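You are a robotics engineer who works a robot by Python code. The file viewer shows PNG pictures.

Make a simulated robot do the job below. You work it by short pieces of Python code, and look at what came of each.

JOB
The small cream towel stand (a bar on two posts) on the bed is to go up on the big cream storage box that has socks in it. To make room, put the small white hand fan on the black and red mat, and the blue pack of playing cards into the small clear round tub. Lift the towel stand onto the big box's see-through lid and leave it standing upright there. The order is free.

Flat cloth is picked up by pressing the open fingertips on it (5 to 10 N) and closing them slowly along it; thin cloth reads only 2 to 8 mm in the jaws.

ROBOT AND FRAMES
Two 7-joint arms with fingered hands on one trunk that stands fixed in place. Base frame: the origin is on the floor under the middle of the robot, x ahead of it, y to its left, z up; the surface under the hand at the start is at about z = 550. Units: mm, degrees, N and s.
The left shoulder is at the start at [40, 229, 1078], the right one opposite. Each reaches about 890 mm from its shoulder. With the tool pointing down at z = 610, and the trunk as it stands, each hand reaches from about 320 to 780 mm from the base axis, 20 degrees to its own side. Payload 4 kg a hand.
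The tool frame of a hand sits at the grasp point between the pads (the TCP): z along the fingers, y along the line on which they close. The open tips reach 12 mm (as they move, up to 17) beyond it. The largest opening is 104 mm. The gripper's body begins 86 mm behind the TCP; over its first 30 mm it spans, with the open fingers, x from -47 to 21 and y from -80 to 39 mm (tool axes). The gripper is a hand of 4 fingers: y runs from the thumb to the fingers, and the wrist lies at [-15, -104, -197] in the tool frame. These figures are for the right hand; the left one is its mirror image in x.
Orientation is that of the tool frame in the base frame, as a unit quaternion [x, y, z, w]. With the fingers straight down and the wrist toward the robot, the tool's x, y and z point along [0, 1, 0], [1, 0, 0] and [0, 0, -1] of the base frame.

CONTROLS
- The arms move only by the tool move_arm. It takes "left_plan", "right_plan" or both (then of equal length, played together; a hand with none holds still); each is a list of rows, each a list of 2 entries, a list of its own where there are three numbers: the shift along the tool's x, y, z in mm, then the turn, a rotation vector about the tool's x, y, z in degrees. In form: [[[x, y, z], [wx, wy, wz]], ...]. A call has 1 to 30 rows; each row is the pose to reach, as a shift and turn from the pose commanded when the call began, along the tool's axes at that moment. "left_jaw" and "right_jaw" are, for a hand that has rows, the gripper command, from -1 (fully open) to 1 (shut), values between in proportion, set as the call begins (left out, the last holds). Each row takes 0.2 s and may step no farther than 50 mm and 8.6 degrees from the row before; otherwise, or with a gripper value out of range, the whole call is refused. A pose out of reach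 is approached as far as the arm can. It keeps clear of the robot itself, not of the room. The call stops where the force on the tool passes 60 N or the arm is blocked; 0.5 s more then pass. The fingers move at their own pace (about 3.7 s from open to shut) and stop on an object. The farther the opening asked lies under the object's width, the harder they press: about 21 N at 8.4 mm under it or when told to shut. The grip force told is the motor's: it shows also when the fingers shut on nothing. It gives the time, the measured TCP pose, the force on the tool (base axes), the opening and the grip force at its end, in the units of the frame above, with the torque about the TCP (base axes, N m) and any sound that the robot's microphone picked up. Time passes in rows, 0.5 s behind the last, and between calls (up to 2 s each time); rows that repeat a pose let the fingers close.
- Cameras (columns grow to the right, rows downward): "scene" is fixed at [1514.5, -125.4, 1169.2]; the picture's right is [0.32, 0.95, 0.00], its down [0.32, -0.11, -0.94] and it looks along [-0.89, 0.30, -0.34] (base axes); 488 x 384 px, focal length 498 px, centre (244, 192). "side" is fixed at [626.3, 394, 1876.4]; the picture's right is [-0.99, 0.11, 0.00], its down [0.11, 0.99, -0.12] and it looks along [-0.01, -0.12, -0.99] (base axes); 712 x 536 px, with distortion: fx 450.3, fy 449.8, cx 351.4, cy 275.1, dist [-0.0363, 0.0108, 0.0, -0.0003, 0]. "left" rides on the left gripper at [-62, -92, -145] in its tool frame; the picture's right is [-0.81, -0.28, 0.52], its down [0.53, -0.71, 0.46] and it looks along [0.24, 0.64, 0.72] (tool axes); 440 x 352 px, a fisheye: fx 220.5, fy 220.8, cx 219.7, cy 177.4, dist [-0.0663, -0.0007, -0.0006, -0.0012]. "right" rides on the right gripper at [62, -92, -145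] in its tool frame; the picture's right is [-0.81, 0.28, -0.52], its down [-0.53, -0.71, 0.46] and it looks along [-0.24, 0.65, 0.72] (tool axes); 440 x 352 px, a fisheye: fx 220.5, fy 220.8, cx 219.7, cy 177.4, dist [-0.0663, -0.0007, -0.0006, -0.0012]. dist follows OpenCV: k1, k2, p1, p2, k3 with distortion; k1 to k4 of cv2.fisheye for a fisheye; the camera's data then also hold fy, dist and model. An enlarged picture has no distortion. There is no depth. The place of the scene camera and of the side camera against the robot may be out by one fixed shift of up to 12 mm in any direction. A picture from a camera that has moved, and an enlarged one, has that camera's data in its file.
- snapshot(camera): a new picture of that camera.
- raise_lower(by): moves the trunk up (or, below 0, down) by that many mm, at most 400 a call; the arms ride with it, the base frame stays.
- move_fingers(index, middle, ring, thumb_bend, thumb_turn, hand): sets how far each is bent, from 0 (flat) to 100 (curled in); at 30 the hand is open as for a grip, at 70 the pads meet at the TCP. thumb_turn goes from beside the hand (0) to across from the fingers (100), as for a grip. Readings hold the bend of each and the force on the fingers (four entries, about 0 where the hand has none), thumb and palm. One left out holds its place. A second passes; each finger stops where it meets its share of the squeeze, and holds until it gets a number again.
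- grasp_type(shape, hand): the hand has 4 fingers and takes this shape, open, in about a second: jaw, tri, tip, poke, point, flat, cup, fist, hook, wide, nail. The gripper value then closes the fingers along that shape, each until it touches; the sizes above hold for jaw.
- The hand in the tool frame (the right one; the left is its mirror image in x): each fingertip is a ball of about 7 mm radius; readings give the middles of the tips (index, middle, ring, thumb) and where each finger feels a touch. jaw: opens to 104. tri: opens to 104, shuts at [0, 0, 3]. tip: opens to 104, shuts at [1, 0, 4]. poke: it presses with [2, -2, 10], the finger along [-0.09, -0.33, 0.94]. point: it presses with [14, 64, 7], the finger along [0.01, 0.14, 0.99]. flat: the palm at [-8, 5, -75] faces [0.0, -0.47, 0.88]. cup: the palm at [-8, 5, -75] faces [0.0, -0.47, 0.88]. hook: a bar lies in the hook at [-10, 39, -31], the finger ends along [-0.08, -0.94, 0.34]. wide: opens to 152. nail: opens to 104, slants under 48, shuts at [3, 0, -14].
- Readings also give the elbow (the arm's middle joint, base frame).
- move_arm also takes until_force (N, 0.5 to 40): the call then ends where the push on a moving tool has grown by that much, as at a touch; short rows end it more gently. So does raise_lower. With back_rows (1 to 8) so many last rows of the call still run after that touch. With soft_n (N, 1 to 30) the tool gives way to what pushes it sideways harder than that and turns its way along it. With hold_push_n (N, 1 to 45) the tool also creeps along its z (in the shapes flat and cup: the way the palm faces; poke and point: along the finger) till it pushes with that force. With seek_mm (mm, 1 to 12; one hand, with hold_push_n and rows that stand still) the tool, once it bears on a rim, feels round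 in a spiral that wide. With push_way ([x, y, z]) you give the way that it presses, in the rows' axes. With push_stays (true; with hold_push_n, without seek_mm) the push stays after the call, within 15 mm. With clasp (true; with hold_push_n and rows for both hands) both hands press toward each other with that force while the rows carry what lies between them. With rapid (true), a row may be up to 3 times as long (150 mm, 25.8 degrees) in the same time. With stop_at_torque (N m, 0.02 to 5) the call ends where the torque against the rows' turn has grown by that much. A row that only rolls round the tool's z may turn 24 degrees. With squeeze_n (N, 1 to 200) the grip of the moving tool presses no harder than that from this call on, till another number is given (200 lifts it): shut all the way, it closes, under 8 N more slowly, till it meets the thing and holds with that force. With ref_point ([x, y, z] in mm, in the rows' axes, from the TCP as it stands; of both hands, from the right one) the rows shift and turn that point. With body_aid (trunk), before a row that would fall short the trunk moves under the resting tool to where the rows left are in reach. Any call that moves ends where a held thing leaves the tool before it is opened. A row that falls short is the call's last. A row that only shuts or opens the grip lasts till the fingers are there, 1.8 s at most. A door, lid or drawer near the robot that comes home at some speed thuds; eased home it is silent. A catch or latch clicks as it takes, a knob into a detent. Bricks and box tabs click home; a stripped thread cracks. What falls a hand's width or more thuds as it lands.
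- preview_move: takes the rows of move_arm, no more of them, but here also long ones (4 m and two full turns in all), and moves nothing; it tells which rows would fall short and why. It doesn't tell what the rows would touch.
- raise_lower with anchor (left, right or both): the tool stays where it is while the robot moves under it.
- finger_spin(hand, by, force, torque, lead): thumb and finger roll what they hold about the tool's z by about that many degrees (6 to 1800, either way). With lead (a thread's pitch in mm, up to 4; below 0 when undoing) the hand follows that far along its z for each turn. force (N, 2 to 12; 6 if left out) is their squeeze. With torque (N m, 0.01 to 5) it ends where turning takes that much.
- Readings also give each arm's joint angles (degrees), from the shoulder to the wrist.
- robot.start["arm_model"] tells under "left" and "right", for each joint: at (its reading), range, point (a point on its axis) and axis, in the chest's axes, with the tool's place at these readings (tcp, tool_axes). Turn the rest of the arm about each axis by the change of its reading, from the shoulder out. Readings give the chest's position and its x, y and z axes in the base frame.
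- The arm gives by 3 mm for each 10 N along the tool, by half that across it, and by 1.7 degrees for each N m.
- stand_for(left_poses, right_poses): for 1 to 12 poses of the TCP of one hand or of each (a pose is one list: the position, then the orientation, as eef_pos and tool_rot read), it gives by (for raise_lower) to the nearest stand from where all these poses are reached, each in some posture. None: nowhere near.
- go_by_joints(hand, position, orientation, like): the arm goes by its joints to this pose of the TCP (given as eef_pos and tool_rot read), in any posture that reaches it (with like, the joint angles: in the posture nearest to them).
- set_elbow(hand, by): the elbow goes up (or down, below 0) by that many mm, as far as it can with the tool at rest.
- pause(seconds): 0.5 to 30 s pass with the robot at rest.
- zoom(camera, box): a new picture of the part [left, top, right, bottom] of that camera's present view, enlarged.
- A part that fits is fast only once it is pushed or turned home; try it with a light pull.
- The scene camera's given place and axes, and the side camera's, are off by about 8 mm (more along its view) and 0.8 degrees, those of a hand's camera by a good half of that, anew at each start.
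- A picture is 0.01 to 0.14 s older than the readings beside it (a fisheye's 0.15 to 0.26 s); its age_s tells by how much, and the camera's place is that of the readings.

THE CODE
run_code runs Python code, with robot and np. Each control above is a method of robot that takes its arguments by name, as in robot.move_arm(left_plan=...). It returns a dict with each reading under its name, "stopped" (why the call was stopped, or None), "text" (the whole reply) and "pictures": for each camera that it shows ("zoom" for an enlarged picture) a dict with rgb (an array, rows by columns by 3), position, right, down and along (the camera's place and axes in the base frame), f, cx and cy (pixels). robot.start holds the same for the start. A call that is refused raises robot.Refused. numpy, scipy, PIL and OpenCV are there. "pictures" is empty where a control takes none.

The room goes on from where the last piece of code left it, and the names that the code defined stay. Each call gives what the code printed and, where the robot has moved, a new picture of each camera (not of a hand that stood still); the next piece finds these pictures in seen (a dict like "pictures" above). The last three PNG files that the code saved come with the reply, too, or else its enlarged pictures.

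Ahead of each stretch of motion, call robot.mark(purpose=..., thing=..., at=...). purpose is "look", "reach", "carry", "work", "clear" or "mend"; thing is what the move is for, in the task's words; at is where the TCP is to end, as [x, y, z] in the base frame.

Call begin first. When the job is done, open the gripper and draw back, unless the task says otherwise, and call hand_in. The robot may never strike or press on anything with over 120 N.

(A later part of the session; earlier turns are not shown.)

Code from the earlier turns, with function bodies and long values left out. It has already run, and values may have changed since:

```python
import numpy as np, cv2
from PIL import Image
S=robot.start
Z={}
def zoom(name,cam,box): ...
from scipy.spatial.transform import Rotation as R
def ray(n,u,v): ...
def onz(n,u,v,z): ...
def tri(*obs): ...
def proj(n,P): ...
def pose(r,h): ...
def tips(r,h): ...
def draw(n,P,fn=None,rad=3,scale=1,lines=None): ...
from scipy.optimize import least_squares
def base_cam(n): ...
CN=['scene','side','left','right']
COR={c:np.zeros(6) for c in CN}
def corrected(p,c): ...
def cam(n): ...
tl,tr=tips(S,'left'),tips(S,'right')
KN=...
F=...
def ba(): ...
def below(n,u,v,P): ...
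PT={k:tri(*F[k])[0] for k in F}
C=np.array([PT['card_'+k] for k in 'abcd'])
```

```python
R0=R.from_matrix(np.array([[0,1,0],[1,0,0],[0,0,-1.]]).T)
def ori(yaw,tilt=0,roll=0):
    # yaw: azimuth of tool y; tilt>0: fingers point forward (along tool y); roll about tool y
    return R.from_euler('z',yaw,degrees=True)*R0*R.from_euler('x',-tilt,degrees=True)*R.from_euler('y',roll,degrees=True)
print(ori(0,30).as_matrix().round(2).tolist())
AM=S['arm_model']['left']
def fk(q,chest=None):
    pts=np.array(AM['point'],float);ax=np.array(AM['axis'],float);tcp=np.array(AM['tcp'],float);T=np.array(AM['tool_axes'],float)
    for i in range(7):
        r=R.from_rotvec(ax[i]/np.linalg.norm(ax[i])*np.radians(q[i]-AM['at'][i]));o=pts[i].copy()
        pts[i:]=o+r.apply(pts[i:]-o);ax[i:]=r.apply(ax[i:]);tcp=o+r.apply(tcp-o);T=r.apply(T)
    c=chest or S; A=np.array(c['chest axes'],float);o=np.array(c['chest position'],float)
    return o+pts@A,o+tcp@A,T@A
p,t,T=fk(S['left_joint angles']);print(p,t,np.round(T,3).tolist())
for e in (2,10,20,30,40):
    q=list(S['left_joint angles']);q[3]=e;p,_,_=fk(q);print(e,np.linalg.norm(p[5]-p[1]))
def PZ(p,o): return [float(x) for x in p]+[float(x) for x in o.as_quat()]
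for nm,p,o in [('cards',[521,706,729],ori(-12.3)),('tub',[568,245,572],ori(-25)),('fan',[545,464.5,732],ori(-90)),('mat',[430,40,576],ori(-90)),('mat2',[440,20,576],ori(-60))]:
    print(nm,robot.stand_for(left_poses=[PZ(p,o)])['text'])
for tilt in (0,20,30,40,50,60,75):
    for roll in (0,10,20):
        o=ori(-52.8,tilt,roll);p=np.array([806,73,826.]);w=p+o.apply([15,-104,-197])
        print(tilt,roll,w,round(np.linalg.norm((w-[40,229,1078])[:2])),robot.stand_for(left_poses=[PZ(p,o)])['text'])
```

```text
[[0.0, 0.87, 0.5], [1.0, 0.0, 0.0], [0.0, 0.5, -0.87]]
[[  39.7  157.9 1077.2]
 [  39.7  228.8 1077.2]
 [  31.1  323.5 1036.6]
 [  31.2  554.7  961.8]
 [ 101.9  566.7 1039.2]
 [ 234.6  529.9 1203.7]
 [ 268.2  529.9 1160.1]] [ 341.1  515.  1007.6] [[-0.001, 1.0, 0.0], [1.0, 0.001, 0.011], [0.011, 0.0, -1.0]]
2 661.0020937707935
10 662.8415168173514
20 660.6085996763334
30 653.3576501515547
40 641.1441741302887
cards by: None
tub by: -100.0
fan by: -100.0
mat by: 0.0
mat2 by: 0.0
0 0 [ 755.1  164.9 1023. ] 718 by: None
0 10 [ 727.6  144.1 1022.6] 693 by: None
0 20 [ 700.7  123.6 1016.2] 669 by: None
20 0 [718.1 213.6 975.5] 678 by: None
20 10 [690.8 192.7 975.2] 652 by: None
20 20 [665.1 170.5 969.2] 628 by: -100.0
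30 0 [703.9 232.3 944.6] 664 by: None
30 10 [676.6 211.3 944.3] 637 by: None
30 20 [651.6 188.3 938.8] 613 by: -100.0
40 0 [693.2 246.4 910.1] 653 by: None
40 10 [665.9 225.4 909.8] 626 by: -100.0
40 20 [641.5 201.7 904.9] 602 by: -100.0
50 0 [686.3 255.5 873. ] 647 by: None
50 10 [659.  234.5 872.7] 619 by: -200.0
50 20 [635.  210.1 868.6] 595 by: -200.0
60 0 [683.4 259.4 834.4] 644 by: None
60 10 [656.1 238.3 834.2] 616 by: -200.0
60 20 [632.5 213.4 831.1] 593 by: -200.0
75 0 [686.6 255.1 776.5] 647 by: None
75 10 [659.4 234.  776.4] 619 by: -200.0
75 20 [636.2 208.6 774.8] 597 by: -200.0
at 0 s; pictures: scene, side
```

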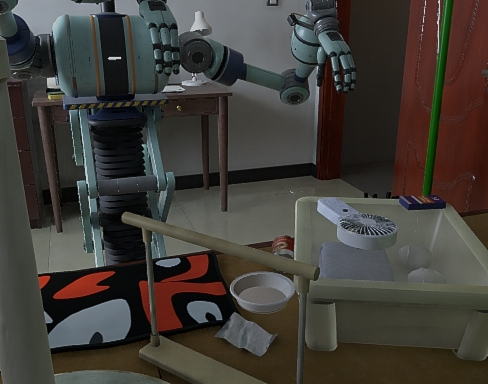

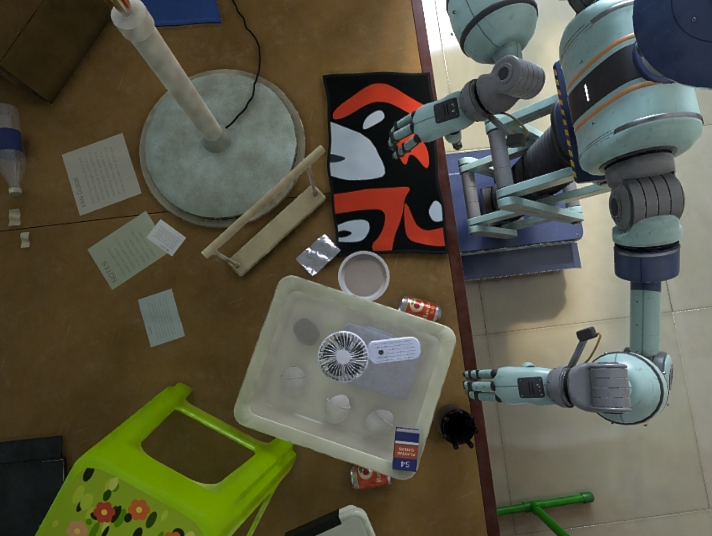

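```python
LAST=S
CMD=list(pose(S,'left'))
def rel(p,o,ref=None):
    p0,o0=ref or CMD
    return [[float(x) for x in o0.inv().apply(np.array(p,float)-p0)],[float(x) for x in np.degrees((o0.inv()*o).as_rotvec())]]
def prev(poses,dz=0):
    try:
        r=robot.preview_move(left_plan=[rel(np.array(p,float)+[0,0,dz],o) for p,o in poses]); return r['text']
    except robot.Refused as e: return 'REF '+str(e)
cc=np.array([522.5,712.6,729]);ca=np.array([np.cos(np.radians(77.7)),np.sin(np.radians(77.7)),0])
for dz in (100,150,200):
  for off,roll in ((8,0),(16,0),(12,5),(16,8)):
    o=ori(-12.3,0,roll);p=cc-off*ca
    print(dz,off,roll,round(np.linalg.norm(p+o.apply([15,-104,-197])-[54,229,1077-dz])),prev([(p+[0,0,80],o),(p,o)],dz))
for dz in (150,200):
  for tilt,roll in ((30,0),(40,0),(50,0),(60,0),(30,10),(40,5),(40,10)):
    o=ori(-52.8,tilt,roll);p=np.array([806,73,826.])
    print(dz,tilt,roll,round(np.linalg.norm(p+o.apply([15,-104,-197])-[54,229,1077-dz])),prev([(p-o.apply([0,0,80]),o),(p,o)],dz))
```

```text
100 8 0 633 every row is in reach
left fingertips at the last pose, as now bent (base frame): [[574.0, 687.0, 826.0], [579.0, 703.0, 825.0], [583.0, 719.0, 829.0], [461.0, 717.0, 827.0]]
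100 16 0 626 every row is in reach
left fingertips at the last pose, as now bent (base frame): [[572.0, 679.0, 826.0], [577.0, 695.0, 825.0], [582.0, 712.0, 829.0], [459.0, 710.0, 827.0]]
100 12 5 614 every row is in reach
left fingertips at the last pose, as now bent (base frame): [[573.0, 683.0, 826.0], [578.0, 699.0, 826.0], [583.0, 715.0, 832.0], [460.0, 714.0, 827.0]]
100 16 8 601 every row is in reach
left fingertips at the last pose, as now bent (base frame): [[573.0, 679.0, 825.0], [577.0, 696.0, 827.0], [582.0, 711.0, 833.0], [459.0, 710.0, 827.0]]
150 8 0 631 every row is in reach
left fingertips at the last pose, as now bent (base frame): [[574.0, 687.0, 876.0], [579.0, 703.0, 875.0], [583.0, 720.0, 879.0], [461.0, 717.0, 877.0]]
150 16 0 624 every row is in reach
left fingertips at the last pose, as now bent (base frame): [[572.0, 679.0, 876.0], [577.0, 695.0, 875.0], [582.0, 712.0, 879.0], [459.0, 710.0, 877.0]]
150 12 5 612 every row is in reach
left fingertips at the last pose, as now bent (base frame): [[573.0, 683.0, 876.0], [578.0, 699.0, 876.0], [582.0, 715.0, 882.0], [460.0, 714.0, 877.0]]
150 16 8 599 every row is in reach
left fingertips at the last pose, as now bent (base frame): [[573.0, 679.0, 875.0], [577.0, 696.0, 877.0], [582.0, 711.0, 883.0], [459.0, 710.0, 877.0]]
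200 8 0 633 every row is in reach
left fingertips at the last pose, as now bent (base frame): [[574.0, 687.0, 926.0], [579.0, 703.0, 925.0], [583.0, 719.0, 929.0], [461.0, 717.0, 927.0]]
200 16 0 626 every row is in reach
left fingertips at the last pose, as now bent (base frame): [[572.0, 679.0, 926.0], [577.0, 695.0, 925.0], [582.0, 712.0, 929.0], [459.0, 709.0, 927.0]]
200 12 5 614 every row is in reach
left fingertips at the last pose, as now bent (base frame): [[573.0, 683.0, 926.0], [578.0, 699.0, 926.0], [582.0, 715.0, 932.0], [460.0, 714.0, 927.0]]
200 16 8 601 every row is in reach
left fingertips at the last pose, as now bent (base frame): [[573.0, 679.0, 925.0], [577.0, 696.0, 927.0], [582.0, 711.0, 933.0], [459.0, 710.0, 927.0]]
150 30 0 650 every row is in reach
left fingertips at the last pose, as now bent (base frame): [[831.0, 28.0, 1002.0], [845.0, 38.0, 1002.0], [858.0, 49.0, 1006.0], [774.0, 113.0, 945.0]]
150 40 0 640 every row is in reach
left fingertips at the last pose, as now bent (base frame): [[828.0, 33.0, 1011.0], [842.0, 42.0, 1011.0], [854.0, 54.0, 1015.0], [778.0, 108.0, 937.0]]
150 50 0 635 every row is in reach
left fingertips at the last pose, as now bent (base frame): [[824.0, 38.0, 1019.0], [838.0, 47.0, 1019.0], [850.0, 59.0, 1022.0], [782.0, 102.0, 930.0]]
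150 60 0 637 every row is in reach
left fingertips at the last pose, as now bent (base frame): [[819.0, 44.0, 1025.0], [833.0, 54.0, 1025.0], [845.0, 66.0, 1028.0], [788.0, 95.0, 924.0]]
150 30 10 623 every row is in reach
left fingertips at the last pose, as now bent (base frame): [[832.0, 28.0, 1002.0], [845.0, 39.0, 1004.0], [856.0, 50.0, 1010.0], [774.0, 113.0, 945.0]]
150 40 5 626 every row is in reach
left fingertips at the last pose, as now bent (base frame): [[828.0, 33.0, 1011.0], [842.0, 43.0, 1012.0], [853.0, 55.0, 1016.0], [778.0, 108.0, 937.0]]
150 40 10 612 every row is in reach
left fingertips at the last pose, as now bent (base frame): [[829.0, 33.0, 1010.0], [842.0, 43.0, 1012.0], [852.0, 56.0, 1018.0], [778.0, 108.0, 937.0]]
200 30 0 653 every row is in reach
left fingertips at the last pose, as now bent (base frame): [[831.0, 28.0, 1052.0], [845.0, 38.0, 1052.0], [858.0, 49.0, 1056.0], [774.0, 113.0, 995.0]]
200 40 0 640 every row is in reach
left fingertips at the last pose, as now bent (base frame): [[828.0, 33.0, 1061.0], [842.0, 42.0, 1061.0], [854.0, 54.0, 1065.0], [778.0, 108.0, 987.0]]
200 50 0 633 every row is in reach
left fingertips at the last pose, as now bent (base frame): [[824.0, 38.0, 1069.0], [838.0, 47.0, 1069.0], [850.0, 59.0, 1072.0], [782.0, 102.0, 980.0]]
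200 60 0 632 every row is in reach
left fingertips at the last pose, as now bent (base frame): [[819.0, 44.0, 1075.0], [833.0, 54.0, 1075.0], [845.0, 66.0, 1078.0], [788.0, 95.0, 974.0]]
200 30 10 627 every row is in reach
left fingertips at the last pose, as now bent (base frame): [[832.0, 28.0, 1052.0], [845.0, 39.0, 1054.0], [856.0, 51.0, 1060.0], [774.0, 113.0, 995.0]]
200 40 5 626 every row is in reach
left fingertips at the last pose, as now bent (base frame): [[828.0, 33.0, 1061.0], [842.0, 43.0, 1062.0], [853.0, 55.0, 1066.0], [778.0, 108.0, 987.0]]
200 40 10 613 every row is in reach
left fingertips at the last pose, as now bent (base frame): [[828.0, 33.0, 1060.0], [842.0, 43.0, 1062.0], [852.0, 56.0, 1068.0], [778.0, 108.0, 987.0]]
at 0 s; pictures: scene, side
```

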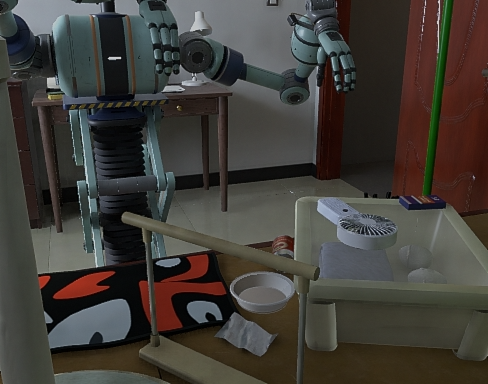

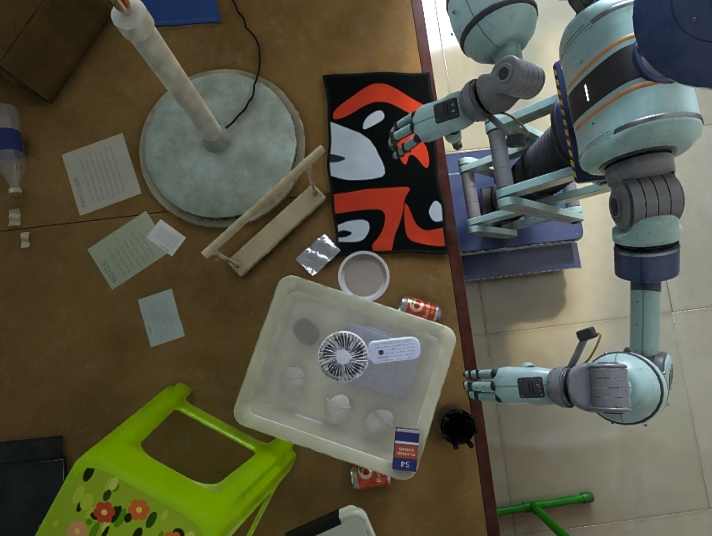

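```python
zoom('s_trunk','side',[420,90,640,290]); zoom('c_trunk','scene',[30,70,260,290]); zoom('s_stool','side',[30,360,500,536])
print(onz('side',452,200,560),onz('side',100,470,1000),onz('side',220,500,1000),onz('side',185,388,550),onz('side',293,450,550))
```

```text
s_trunk (539, 712, 3) {'position': array([ 626.3,  394. , 1876.4]), 'right': array([-1. ,  0.1,  0. ]), 'down': array([ 0.1,  1. , -0.1]), 'along': array([-0. , -0.1, -1. ]), 'f': 1190.4, 'cx': -123.6, 'cy': 498.8, 'age_s': 0.094}
c_trunk (384, 488, 3) {'position': array([1514.5, -125.4, 1169.2]), 'right': array([0.3, 0.9, 0. ]), 'down': array([ 0.3, -0.1, -0.9]), 'along': array([-0.9,  0.3, -0.3]), 'f': 870.1, 'cx': 416.8, 'cy': 212.9, 'age_s': 0.066}
s_stool (539, 712, 3) {'position': array([ 626.3,  394. , 1876.4]), 'right': array([-1. ,  0.1,  0. ]), 'down': array([ 0.1,  1. , -0.1]), 'along': array([-0. , -0.1, -1. ]), 'f': 668.4, 'cx': 488.0, 'cy': 117.8, 'age_s': 0.094}
[277.1  46.9 560. ] [1133.5  612.1 1000. ] [ 907.9  690.9 1000. ] [1127.7  515.2  550. ] [830.7 724.4 550. ]
at 0 s; pictures: s_trunk.png, c_trunk.png, s_stool.png
```

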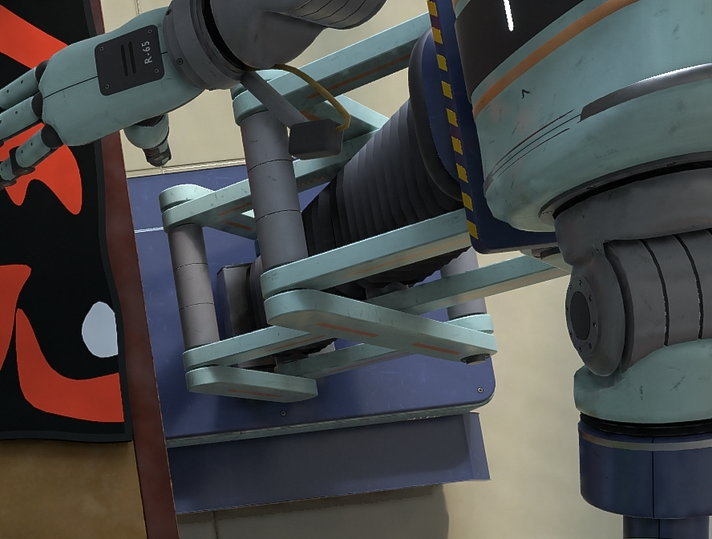

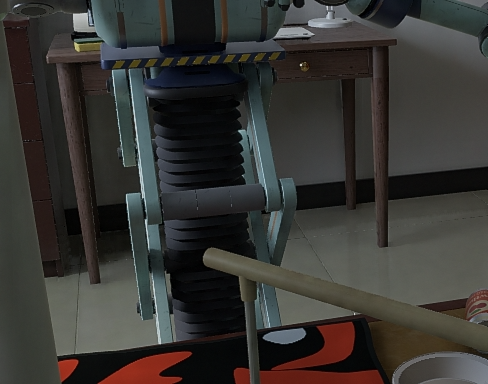

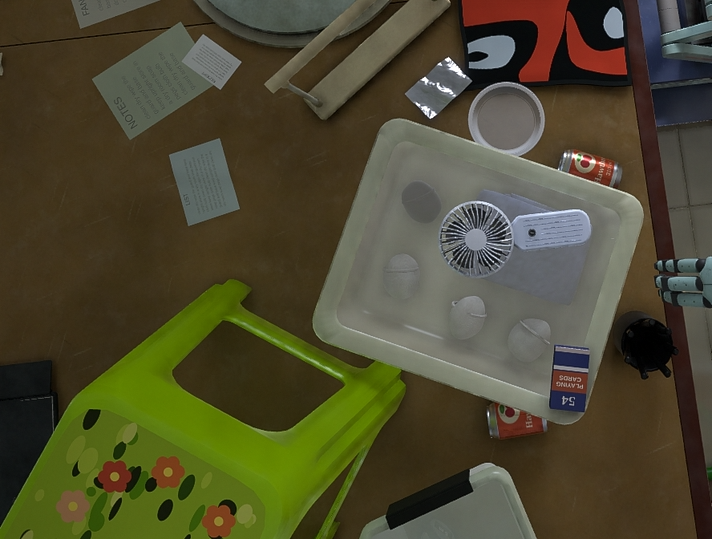

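```python
from scipy.spatial.transform import Slerp
from scipy.ndimage import gaussian_filter1d
def jaw(w): return float(np.clip(1-2*w/104,-1,1))
def path(wps,h='left',v=36,w=6.5,blend=30,nmin=2,start=None):
    p0,o0=start or pose(LAST,h)
    P=np.array([p0]+[np.array(p,float) for p,_ in wps]);O=R.concatenate([o0]+[o for _,o in wps])
    seg=np.array([max(np.linalg.norm(P[i+1]-P[i])/v,np.degrees((O[i].inv()*O[i+1]).magnitude())/w,1e-3) for i in range(len(wps))])
    s=np.r_[0,np.cumsum(seg)];N=600;ss=np.linspace(0,s[-1],N)
    D=np.stack([np.interp(ss,s,P[:,k]) for k in range(3)],1);V=(o0.inv()*Slerp(s,O)(np.clip(ss,0,s[-1]))).as_rotvec()
    X=np.c_[D,V]
    if len(wps)>1 and blend:
        sig=min(blend/v/s[-1]*N,N/5);E=np.r_[2*X[0]-X[:0:-1],X,2*X[-1]-X[-2::-1]];X=gaussian_filter1d(E,sig,axis=0)[N-1:2*N-1]
    n=max(nmin,int(np.ceil(s[-1]+1.6)))
    vel=np.minimum(1,np.minimum(np.arange(n)+.7,n-np.arange(n)-.4)/2.0);u=np.cumsum(vel)/vel.sum()*s[-1]
    Y=np.stack([np.interp(u,ss,X[:,k]) for k in range(6)],1)
    return [(y[:3],o0*R.from_rotvec(y[3:])) for y in Y]
def rows(ps,h='left'): return [rel(p,o,pose(LAST,h)) for p,o in ps]
def show(r,h='left'):
    global LAST; LAST=r
    print('stopped:',r['stopped'],'t',r['time_s'])
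    for k in r:
        if k.startswith(h+'_') or 'sound' in k or 'chest pos' in k or 'mean' in k: print(' ',k,np.array(r[k]).tolist())
    return r
def go(wps,hold=0,pk={},**kw):
    ps=path(wps,**pk);ps+=[ps[-1]]*hold
    return show(robot.move_arm(left_plan=rows(ps),**kw))
gc=np.array([522.5,712.6,729])-9*ca
robot.mark(purpose='reach',thing='blue pack of playing cards',at=gc.tolist())
r=show(robot.raise_lower(by=-130))
pl=path([(gc+[0,0,65],ori(-12.3))],nmin=11)
pr=path([([430,-270,pose(LAST,'right')[0][2]-40],ori(0))],h='right',v=38,nmin=11)
print(len(pl),len(pr))
print(robot.preview_move(left_plan=rows(pl),right_plan=rows(pr,'right'))['text'])
```

```text
stopped: None t 2.1
  left_eef_pos [354.0, 515.3, 874.8]
  left_tool_rot [0.707, 0.708, 0.0, -0.001]
  left_ft_force [0.5, -0.2, 0.2]
  left_ft_torque [0.01, 0.03, 0.01]
  left_gripper_width 103.6
  left_grip_force 0.0
  left_shape jaw
  left_bend [30.0, 30.0, 30.0, 30.0, 97.0]
  left_finger forces [0.0, 0.1, 0.0, 0.1, 0.1, 0.0]
  left_fingertips [[-6.1, 59.0, 3.2], [11.1, 58.6, 3.9], [27.6, 60.1, -0.2], [0.6, -58.7, 2.1]]
  left_joint angles [-11.7, 66.4, 58.4, 120.5, 79.9, -103.2, 10.1]
  left_elbow [33.5, 553.7, 835.7]
  chest position [12.5, -0.4, 948.5]
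11 11
every row is in reach
left fingertips at the last pose, as now bent (base frame): [[575.0, 686.0, 791.0], [580.0, 703.0, 790.0], [584.0, 719.0, 794.0], [462.0, 717.0, 791.0]]
right fingertips at the last pose, as now bent (base frame): [[487.0, -264.0, 900.0], [488.0, -281.0, 899.0], [488.0, -299.0, 903.0], [370.0, -270.0, 900.0]]
at 2 s; pictures: scene, right, left, side
```

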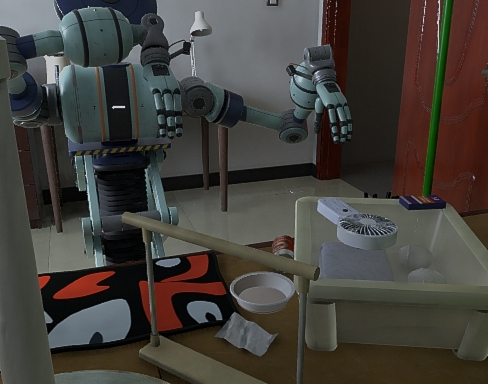

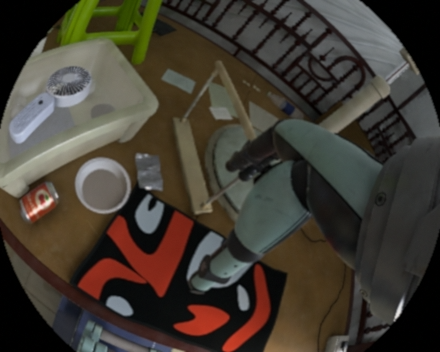

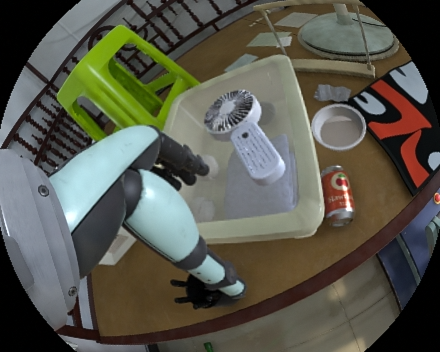

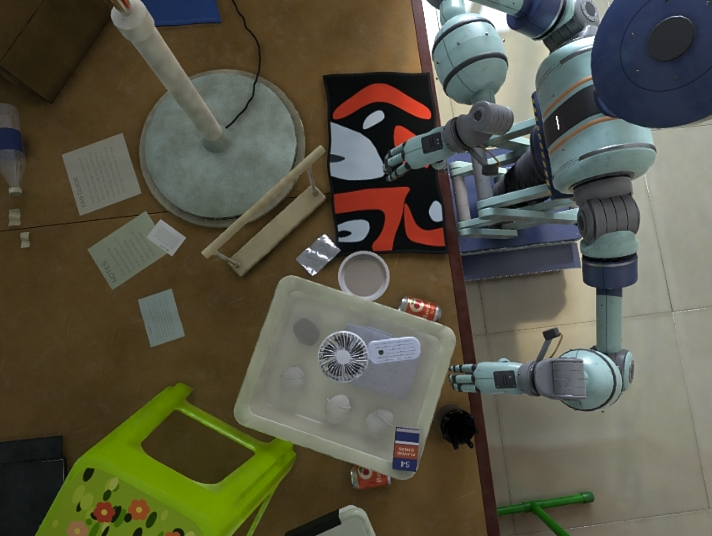

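```python
zoom('l_fan2','left',[195,80,305,190]); zoom('l_tub2','left',[295,85,385,170]); zoom('r_tub2','right',[60,140,150,230]); zoom('r_stand2','right',[140,50,310,225])
r=show(robot.move_arm(left_plan=rows(pl),right_plan=rows(pr,'right'),left_jaw=jaw(80)))
print(r['right_eef_pos'],r['right_elbow'])
zoom('l_cards3','left',[150,130,330,310]); zoom('c_cards3','scene',[360,125,488,225]); zoom('s_cards3','side',[360,395,480,490])
Cc=np.r_[C,C[:1]]
for n in ('l_cards3','c_cards3','s_cards3'): draw(n,tips(LAST,'left'),lines=[Cc])
```

```text
l_fan2 (440, 440, 3) {'position': array([ 262.7,  453.2, 1020.2]), 'right': array([-0.3, -0.8, -0.5]), 'down': array([-0.7,  0.5, -0.5]), 'along': array([ 0.6,  0.2, -0.7]), 'f': 763.6, 'cx': 94.1, 'cy': 393.4, 'age_s': 0.199}
l_tub2 (440, 440, 3) {'position': array([ 262.7,  453.2, 1020.2]), 'right': array([-0.3, -0.8, -0.5]), 'down': array([-0.7,  0.5, -0.5]), 'along': array([ 0.6,  0.2, -0.7]), 'f': 575.8, 'cx': -206.6, 'cy': 410.3, 'age_s': 0.199}
r_tub2 (440, 440, 3) {'position': array([ 353.8,  141.2, 1087.8]), 'right': array([ 0.3, -0.8,  0.5]), 'down': array([-0.7, -0.5, -0.5]), 'along': array([ 0.6, -0.2, -0.7]), 'f': 686.0, 'cx': 665.8, 'cy': 186.8, 'age_s': 0.243}
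r_stand2 (440, 440, 3) {'position': array([ 353.8,  141.2, 1087.8]), 'right': array([ 0.3, -0.8,  0.5]), 'down': array([-0.7, -0.5, -0.5]), 'along': array([ 0.6, -0.2, -0.7]), 'f': 452.3, 'cx': 203.8, 'cy': 332.7, 'age_s': 0.243}
stopped: None t 5.5
  left_eef_pos [520.0, 703.4, 794.9]
  left_tool_rot [0.78, 0.626, -0.001, 0.002]
  left_ft_force [0.0, 0.8, 1.0]
  left_ft_torque [-0.03, -0.03, 0.03]
  left_gripper_width 78.3
  left_grip_force 0.1
  left_shape jaw
  left_bend [40.0, 39.0, 39.0, 40.0, 99.0]
  left_finger forces [0.0, 0.0, 0.0, 0.0, 0.0, 0.0]
  left_fingertips [[-6.2, 47.6, 4.6], [10.9, 47.0, 4.4], [26.8, 47.5, -0.1], [-0.1, -48.8, 3.5]]
  left_joint angles [-50.3, 110.1, 31.2, 44.5, 144.2, -60.3, -55.1]
  left_elbow [161.4, 547.2, 1014.2]
  chest position [13.2, 2.1, 946.6]
[427.1, -271.9, 902.6] [162.4, -546.8, 998.0]
l_cards3 (440, 440, 3) {'position': array([416.2, 664.9, 937.4]), 'right': array([-0.4, -0.7, -0.5]), 'down': array([-0.6,  0.7, -0.5]), 'along': array([ 0.7,  0.1, -0.7]), 'f': 408.1, 'cx': 160.7, 'cy': 102.3, 'age_s': 0.22}
c_cards3 (384, 488, 3) {'position': array([1514.5, -125.4, 1169.2]), 'right': array([0.3, 0.9, 0. ]), 'down': array([ 0.3, -0.1, -0.9]), 'along': array([-0.9,  0.3, -0.3]), 'f': 1900.5, 'cx': -442.2, 'cy': 256.8, 'age_s': 0.069}
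s_cards3 (539, 712, 3) {'position': array([ 626.3,  394. , 1876.4]), 'right': array([-1. ,  0.1,  0. ]), 'down': array([ 0.1,  1. , -0.1]), 'along': array([-0. , -0.1, -1. ]), 'f': 2499.9, 'cx': -28.7, 'cy': -668.2, 'age_s': 0.097}
at 6 s; pictures: scene, right, left, side, l_cards3.png, c_cards3.png, s_cards3.png
```

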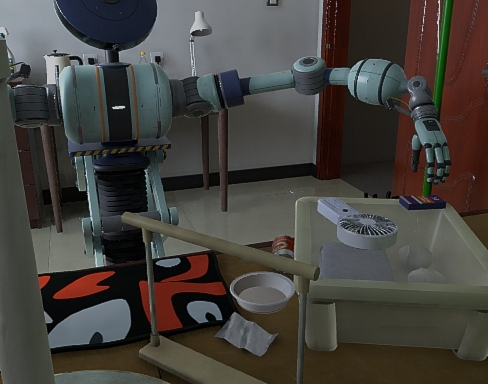

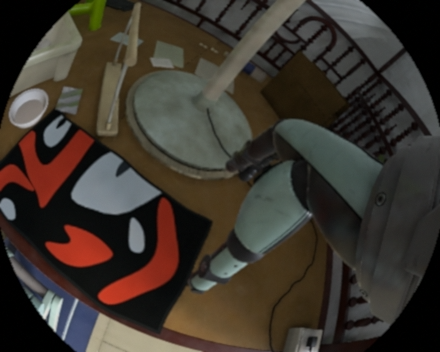

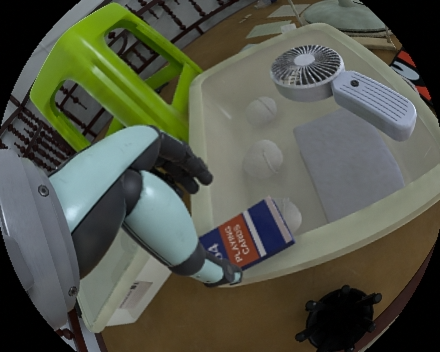

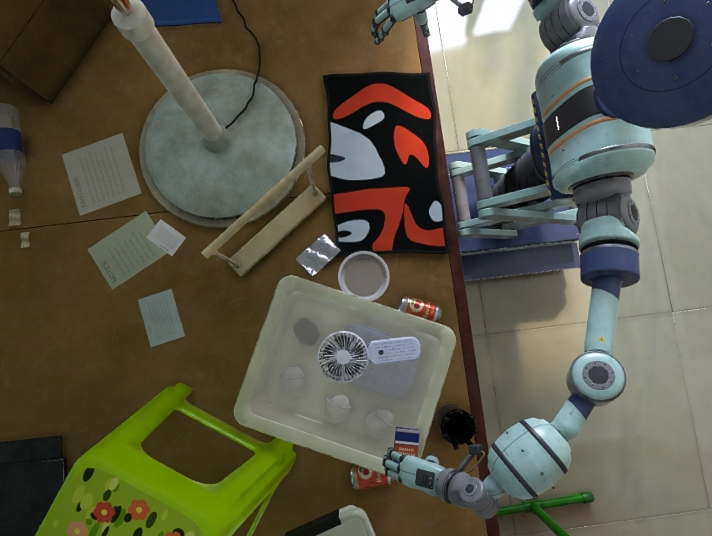

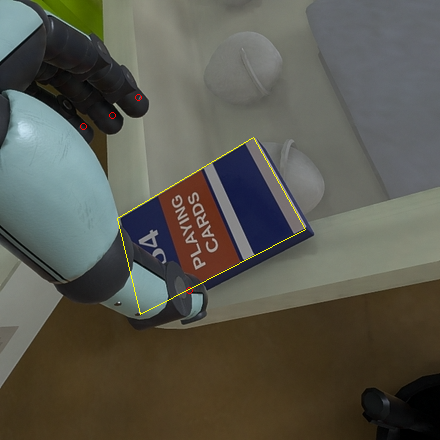

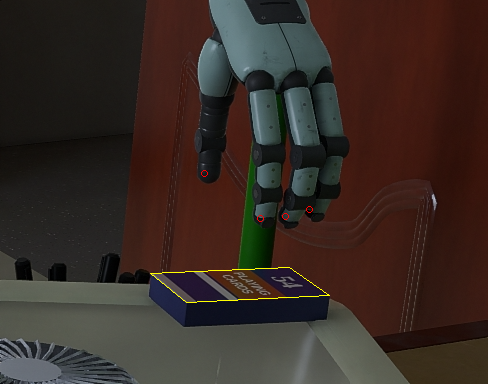

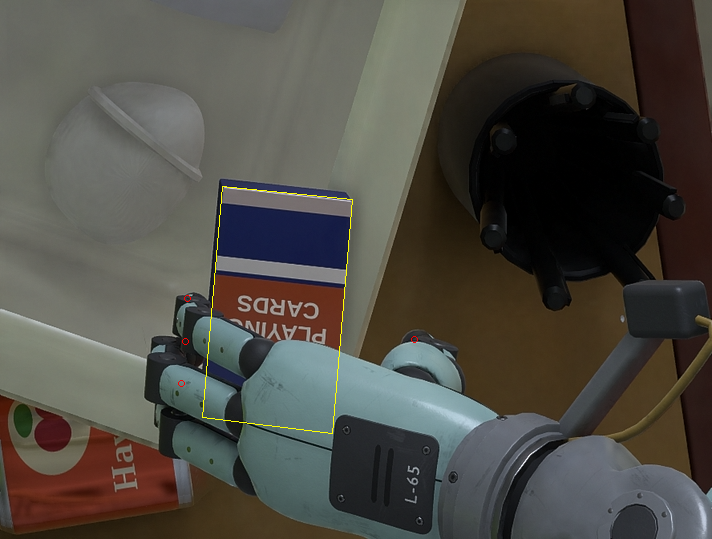

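```python
zoom('l_fan3','left',[262,30,425,150]); zoom('r_stand3','right',[75,0,185,140])
gc[2]=724
robot.mark(purpose='reach',thing='blue pack of playing cards',at=gc.tolist())
r=go([(gc,ori(-12.3))],pk=dict(v=20))
def still(n): return [[[0,0,0],[0,0,0]]]*n
if r['stopped'] is None and abs(r['left_ft_force'][2])<4:
    r=show(robot.move_arm(left_plan=still(2),left_jaw=jaw(40),squeeze_n=12))
zoom('l_cards4','left',[140,110,300,290]); zoom('c_cards4','scene',[380,160,465,230]); zoom('s_cards4','side',[360,395,480,490])
```

```text
l_fan3 (440, 440, 3) {'position': array([416.2, 664.9, 937.4]), 'right': array([-0.4, -0.7, -0.5]), 'down': array([-0.6,  0.7, -0.5]), 'along': array([ 0.7,  0.1, -0.7]), 'f': 218.1, 'cx': -27.8, 'cy': 467.5, 'age_s': 0.22}
r_stand3 (440, 440, 3) {'position': array([ 334.3, -209.8, 1045.8]), 'right': array([ 0.3, -0.8,  0.5]), 'down': array([-0.7, -0.5, -0.5]), 'along': array([ 0.6, -0.2, -0.7]), 'f': 221.8, 'cx': 475.5, 'cy': 475.5, 'age_s': 0.23}
stopped: None t 7.3
  left_eef_pos [520.8, 705.5, 722.1]
  left_tool_rot [0.778, 0.629, 0.0, 0.0]
  left_ft_force [-0.1, -0.5, -0.1]
  left_ft_torque [0.0, 0.01, -0.03]
  left_gripper_width 78.3
  left_grip_force 0.0
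  left_shape jaw
  left_bend [40.0, 39.0, 39.0, 40.0, 99.0]
  left_finger forces [0.0, 0.0, 0.1, 0.1, 0.1, 0.0]
  left_fingertips [[-6.2, 47.6, 4.6], [10.9, 47.0, 4.4], [26.8, 47.5, -0.1], [-0.1, -48.8, 3.5]]
  left_joint angles [-61.9, 108.7, 34.8, 45.8, 149.5, -52.7, -59.8]
  left_elbow [163.2, 550.3, 983.4]
  chest position [13.3, 2.1, 946.6]
stopped: None t 8.9
  left_eef_pos [520.7, 705.6, 722.4]
  left_tool_rot [0.777, 0.63, 0.002, 0.0]
  left_ft_force [0.8, 0.5, -0.1]
  left_mean force [-0.02, -0.05, -0.02]
  left_ft_torque [-0.02, 0.03, 0.0]
  left_gripper_width 52.3
  left_grip_force 12.5
  left_shape jaw
  left_bend [50.0, 49.0, 50.0, 50.0, 100.0]
  left_finger forces [6.4, 3.0, 1.8, 0.0, 11.0, 0.1]
  left_fingertips [[-5.8, 33.3, 4.4], [10.7, 34.2, 4.2], [27.1, 33.6, -0.7], [-1.3, -35.3, 3.3]]
  left_touch [[-5.7, 29.3, 4.0], [11.3, 28.5, 4.1], [26.6, 28.9, 0.3], [-0.8, -29.7, 3.2]]
  left_joint angles [-61.8, 108.7, 34.7, 45.8, 149.5, -52.6, -59.8]
  left_elbow [163.2, 550.3, 983.4]
  right_mean force [-0.02, 0.17, -0.13]
  chest position [13.3, 2.1, 946.6]
l_cards4 (440, 440, 3) {'position': array([416.4, 662.3, 865.3]), 'right': array([-0.4, -0.7, -0.5]), 'down': array([-0.6,  0.7, -0.5]), 'along': array([ 0.7,  0.1, -0.7]), 'f': 464.0, 'cx': 218.9, 'cy': 156.0, 'age_s': 0.218}
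c_cards4 (384, 488, 3) {'position': array([1514.5, -125.4, 1169.2]), 'right': array([0.3, 0.9, 0. ]), 'down': array([ 0.3, -0.1, -0.9]), 'along': array([-0.9,  0.3, -0.3]), 'f': 2734.6, 'cx': -735.2, 'cy': 175.5, 'age_s': 0.067}
s_cards4 (539, 712, 3) {'position': array([ 626.3,  394. , 1876.4]), 'right': array([-1. ,  0.1,  0. ]), 'down': array([ 0.1,  1. , -0.1]), 'along': array([-0. , -0.1, -1. ]), 'f': 2499.9, 'cx': -28.7, 'cy': -668.2, 'age_s': 0.095}
at 9 s; pictures: scene, left, side, l_cards4.png, c_cards4.png, s_cards4.png
```

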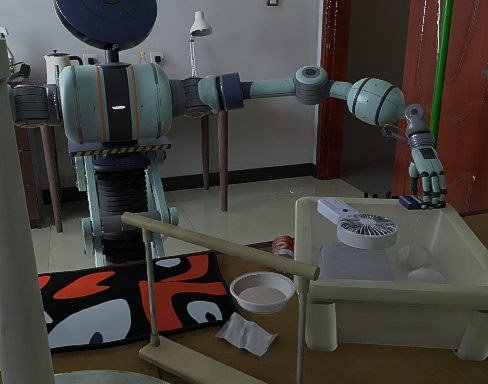

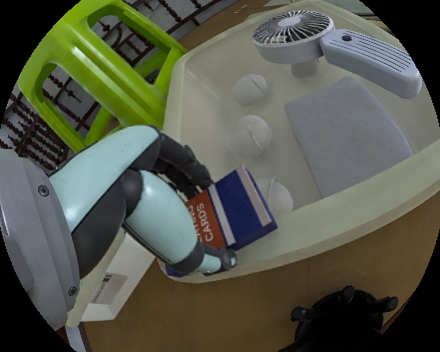

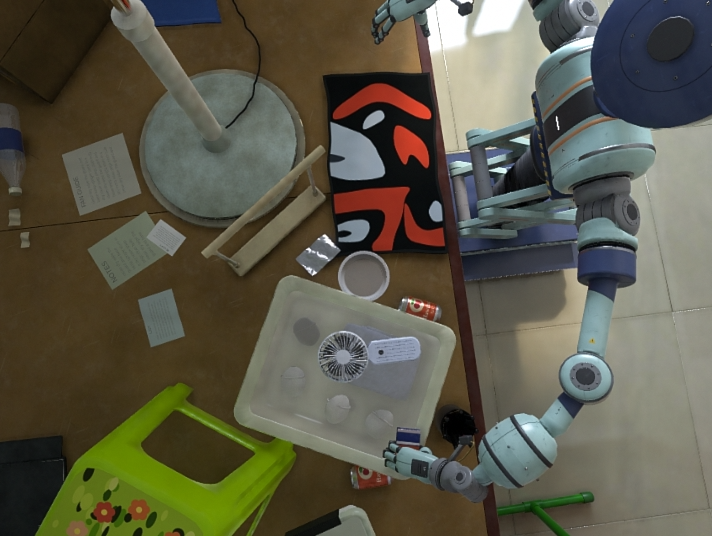

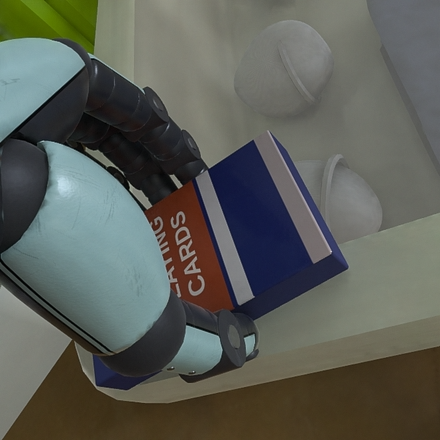

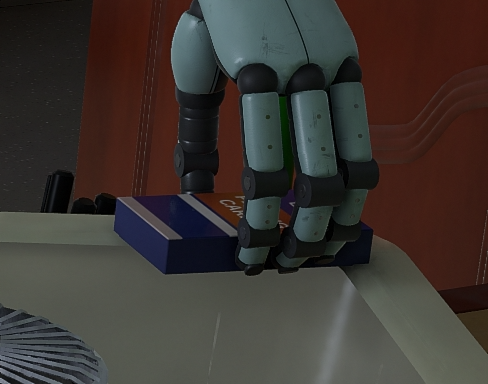

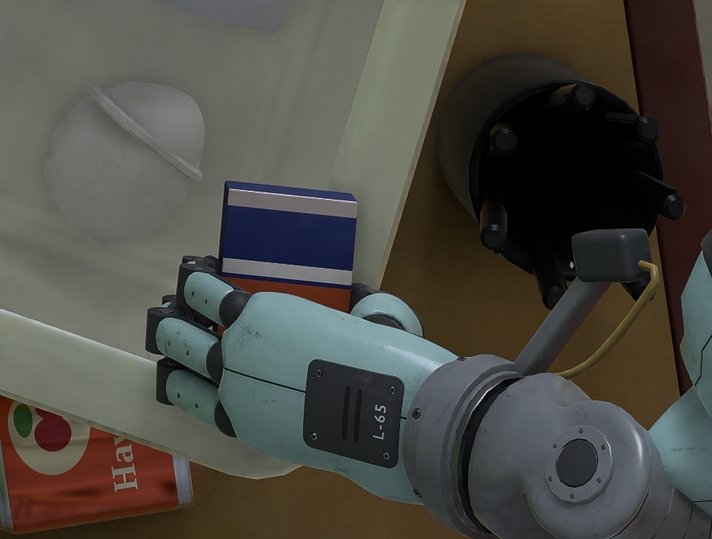

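```python
a=tri(('s_cards4',227,189),('c_cards4',168,238),('l_cards4',269,131));b=tri(('s_cards4',357,202),('c_cards4',115,198),('l_cards4',331,252));print(a,b)
p,o=pose(LAST,'left');at,bt=o.inv().apply(a[0]-p),o.inv().apply(b[0]-p);print(at,bt)
def circ(c,r,n=48): t=np.linspace(0,2*np.pi,n);return np.array(c,float)+r*np.stack([np.cos(t),np.sin(t),0*t],1)
zoom('s_tub','side',[325,243,405,308])
ims=[]
for n in ('s_tub','c_tub','l_tub2','r_tub2'):
    draw(n,None,fn='t.png',lines=[circ([571.5,250.5,582],74.7),circ([571.5,250.5,553],58)]);ims.append(Image.open('t.png').copy())
W=Image.new('RGB',(1200,980));W.paste(ims[0],(0,0));W.paste(ims[1],(712,0));W.paste(ims[2],(0,540));W.paste(ims[3],(440,540));W.save('t.png')
```

```text
(array([537.8, 657.5, 727.1]), array([1.3, 0.7, 1.9])) (array([481.4, 669.4, 727.1]), array([1.4, 0.3, 1.3]))
[-43.5  26.6  -4.8] [-43.5 -30.9  -4.9]
s_tub (539, 712, 3) {'position': array([ 626.3,  394. , 1876.4]), 'right': array([-1. ,  0.1,  0. ]), 'down': array([ 0.1,  1. , -0.1]), 'along': array([-0. , -0.1, -1. ]), 'f': 3723.9, 'cx': 243.2, 'cy': 265.8, 'age_s': 0.095}
at 9 s; pictures: s_tub.png, t.png
```

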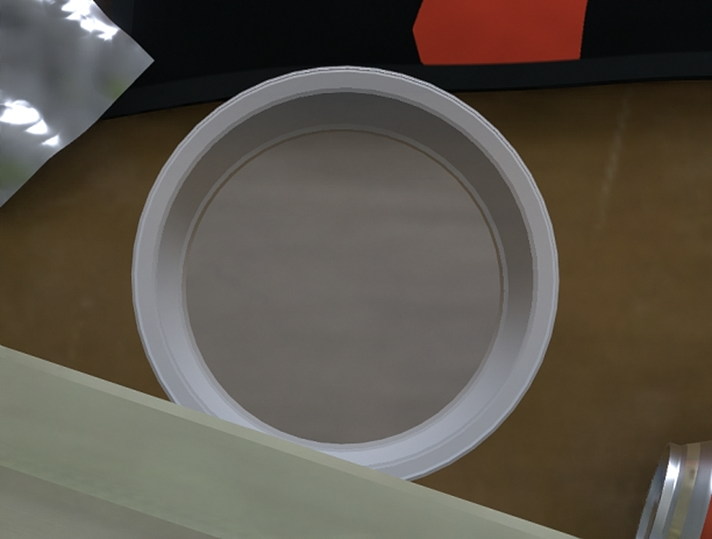

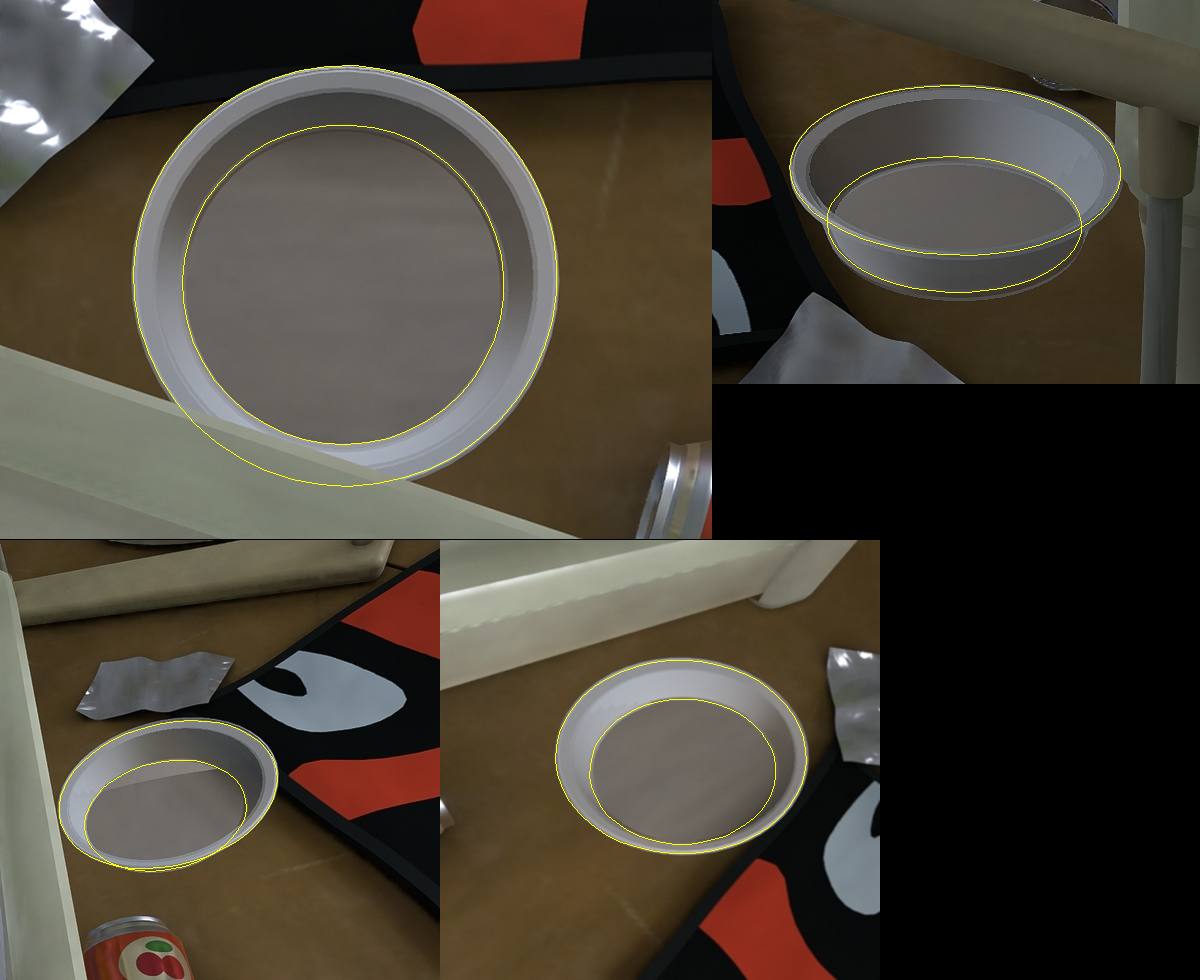

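```python
oc=ori(-12);card_t=np.array([6.7,-1.0,12.5])
tub=np.array([571.3,251.2,552]);pt=tub-oc.apply(card_t);print(pt)
p,_=pose(LAST,'left')
wp=[([p[0],p[1]-3,805],oc),([pt[0],pt[1],805],oc),([pt[0],pt[1],665],oc)]
ps=path(wp,blend=26);print(np.array([x for x,_ in ps]))
t=robot.preview_move(left_plan=rows(ps))['text'];print(t)
if t.startswith('every'):
    robot.mark(purpose='carry',thing='blue pack of playing cards',at=pt.tolist())
    r=show(robot.move_arm(left_plan=rows(ps)))
    zoom('l_tub5','left',[150,130,330,310]); zoom('c_tub5','scene',[170,110,400,330]); zoom('s_tub5','side',[310,220,520,380])
    draw('l_tub5',None,lines=[circ([571.3,251.2,582],74.7),circ(tub,58)])
```

```text
[570.9 244.4 564.5]
[[520.7 705.1 734.8]
 [520.8 703.4 764.2]
 [521.6 694.9 792.1]
 [524.2 670.6 803.5]
 [527.9 636.9 805. ]
 [531.8 601.7 805. ]
 [535.6 566.5 805. ]
 [539.5 531.3 805. ]
 [543.3 496.1 805. ]
 [547.2 460.9 805. ]
 [551.  425.7 805. ]
 [554.9 390.4 805. ]
 [558.7 355.2 805. ]
 [562.6 320.  805. ]
 [566.4 285.5 804.3]
 [569.4 257.6 797. ]
 [570.7 246.  773.2]
 [570.9 244.5 739.3]
 [570.9 244.4 704. ]
 [570.9 244.4 675.6]
 [570.9 244.4 665. ]]
every row is in reach
left fingertips at the last pose, as now bent (base frame): [[600.0, 231.0, 660.0], [605.0, 248.0, 660.0], [608.0, 263.0, 664.0], [535.0, 250.0, 661.0]]
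stopped: None t 13.5
  left_eef_pos [569.7, 243.7, 662.2]
  left_tool_rot [0.777, 0.63, -0.004, -0.004]
  left_ft_force [-0.2, 0.6, -1.6]
  left_ft_torque [0.0, 0.0, -0.02]
  left_gripper_width 52.3
  left_grip_force 12.4
  left_shape jaw
  left_bend [50.0, 49.0, 50.0, 50.0, 100.0]
  left_finger forces [6.3, 2.8, 1.8, 0.0, 10.8, 0.0]
  left_fingertips [[-5.8, 33.3, 4.4], [10.7, 34.2, 4.2], [27.1, 33.6, -0.7], [-1.3, -35.3, 3.3]]
  left_touch [[-5.5, 28.4, 3.9], [10.9, 28.9, 3.6], [26.8, 28.9, -0.1], [-0.4, -29.3, 3.1]]
  left_joint angles [-59.9, 136.0, 33.9, 109.6, 53.6, -30.6, 76.5]
  left_elbow [275.5, 453.6, 1055.5]
  chest position [12.4, 0.3, 948.3]
l_tub5 (440, 440, 3) {'position': array([467.5, 201.5, 807. ]), 'right': array([-0.4, -0.7, -0.5]), 'down': array([-0.6,  0.7, -0.4]), 'along': array([ 0.7,  0.1, -0.7]), 'f': 408.1, 'cx': 160.7, 'cy': 102.3, 'age_s': 0.218}
c_tub5 (384, 488, 3) {'position': array([1514.5, -125.4, 1169.2]), 'right': array([0.3, 0.9, 0. ]), 'down': array([ 0.3, -0.1, -0.9]), 'along': array([-0.9,  0.3, -0.3]), 'f': 870.1, 'cx': 172.4, 'cy': 143.1, 'age_s': 0.1}
s_tub5 (539, 712, 3) {'position': array([ 626.3,  394. , 1876.4]), 'right': array([-1. ,  0.1,  0. ]), 'down': array([ 0.1,  1. , -0.1]), 'along': array([-0. , -0.1, -1. ]), 'f': 1505.1, 'cx': 141.3, 'cy': 185.3, 'age_s': 0.062}
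at 14 s; pictures: scene, left, side, c_tub5.png, s_tub5.png, l_tub5.png
```

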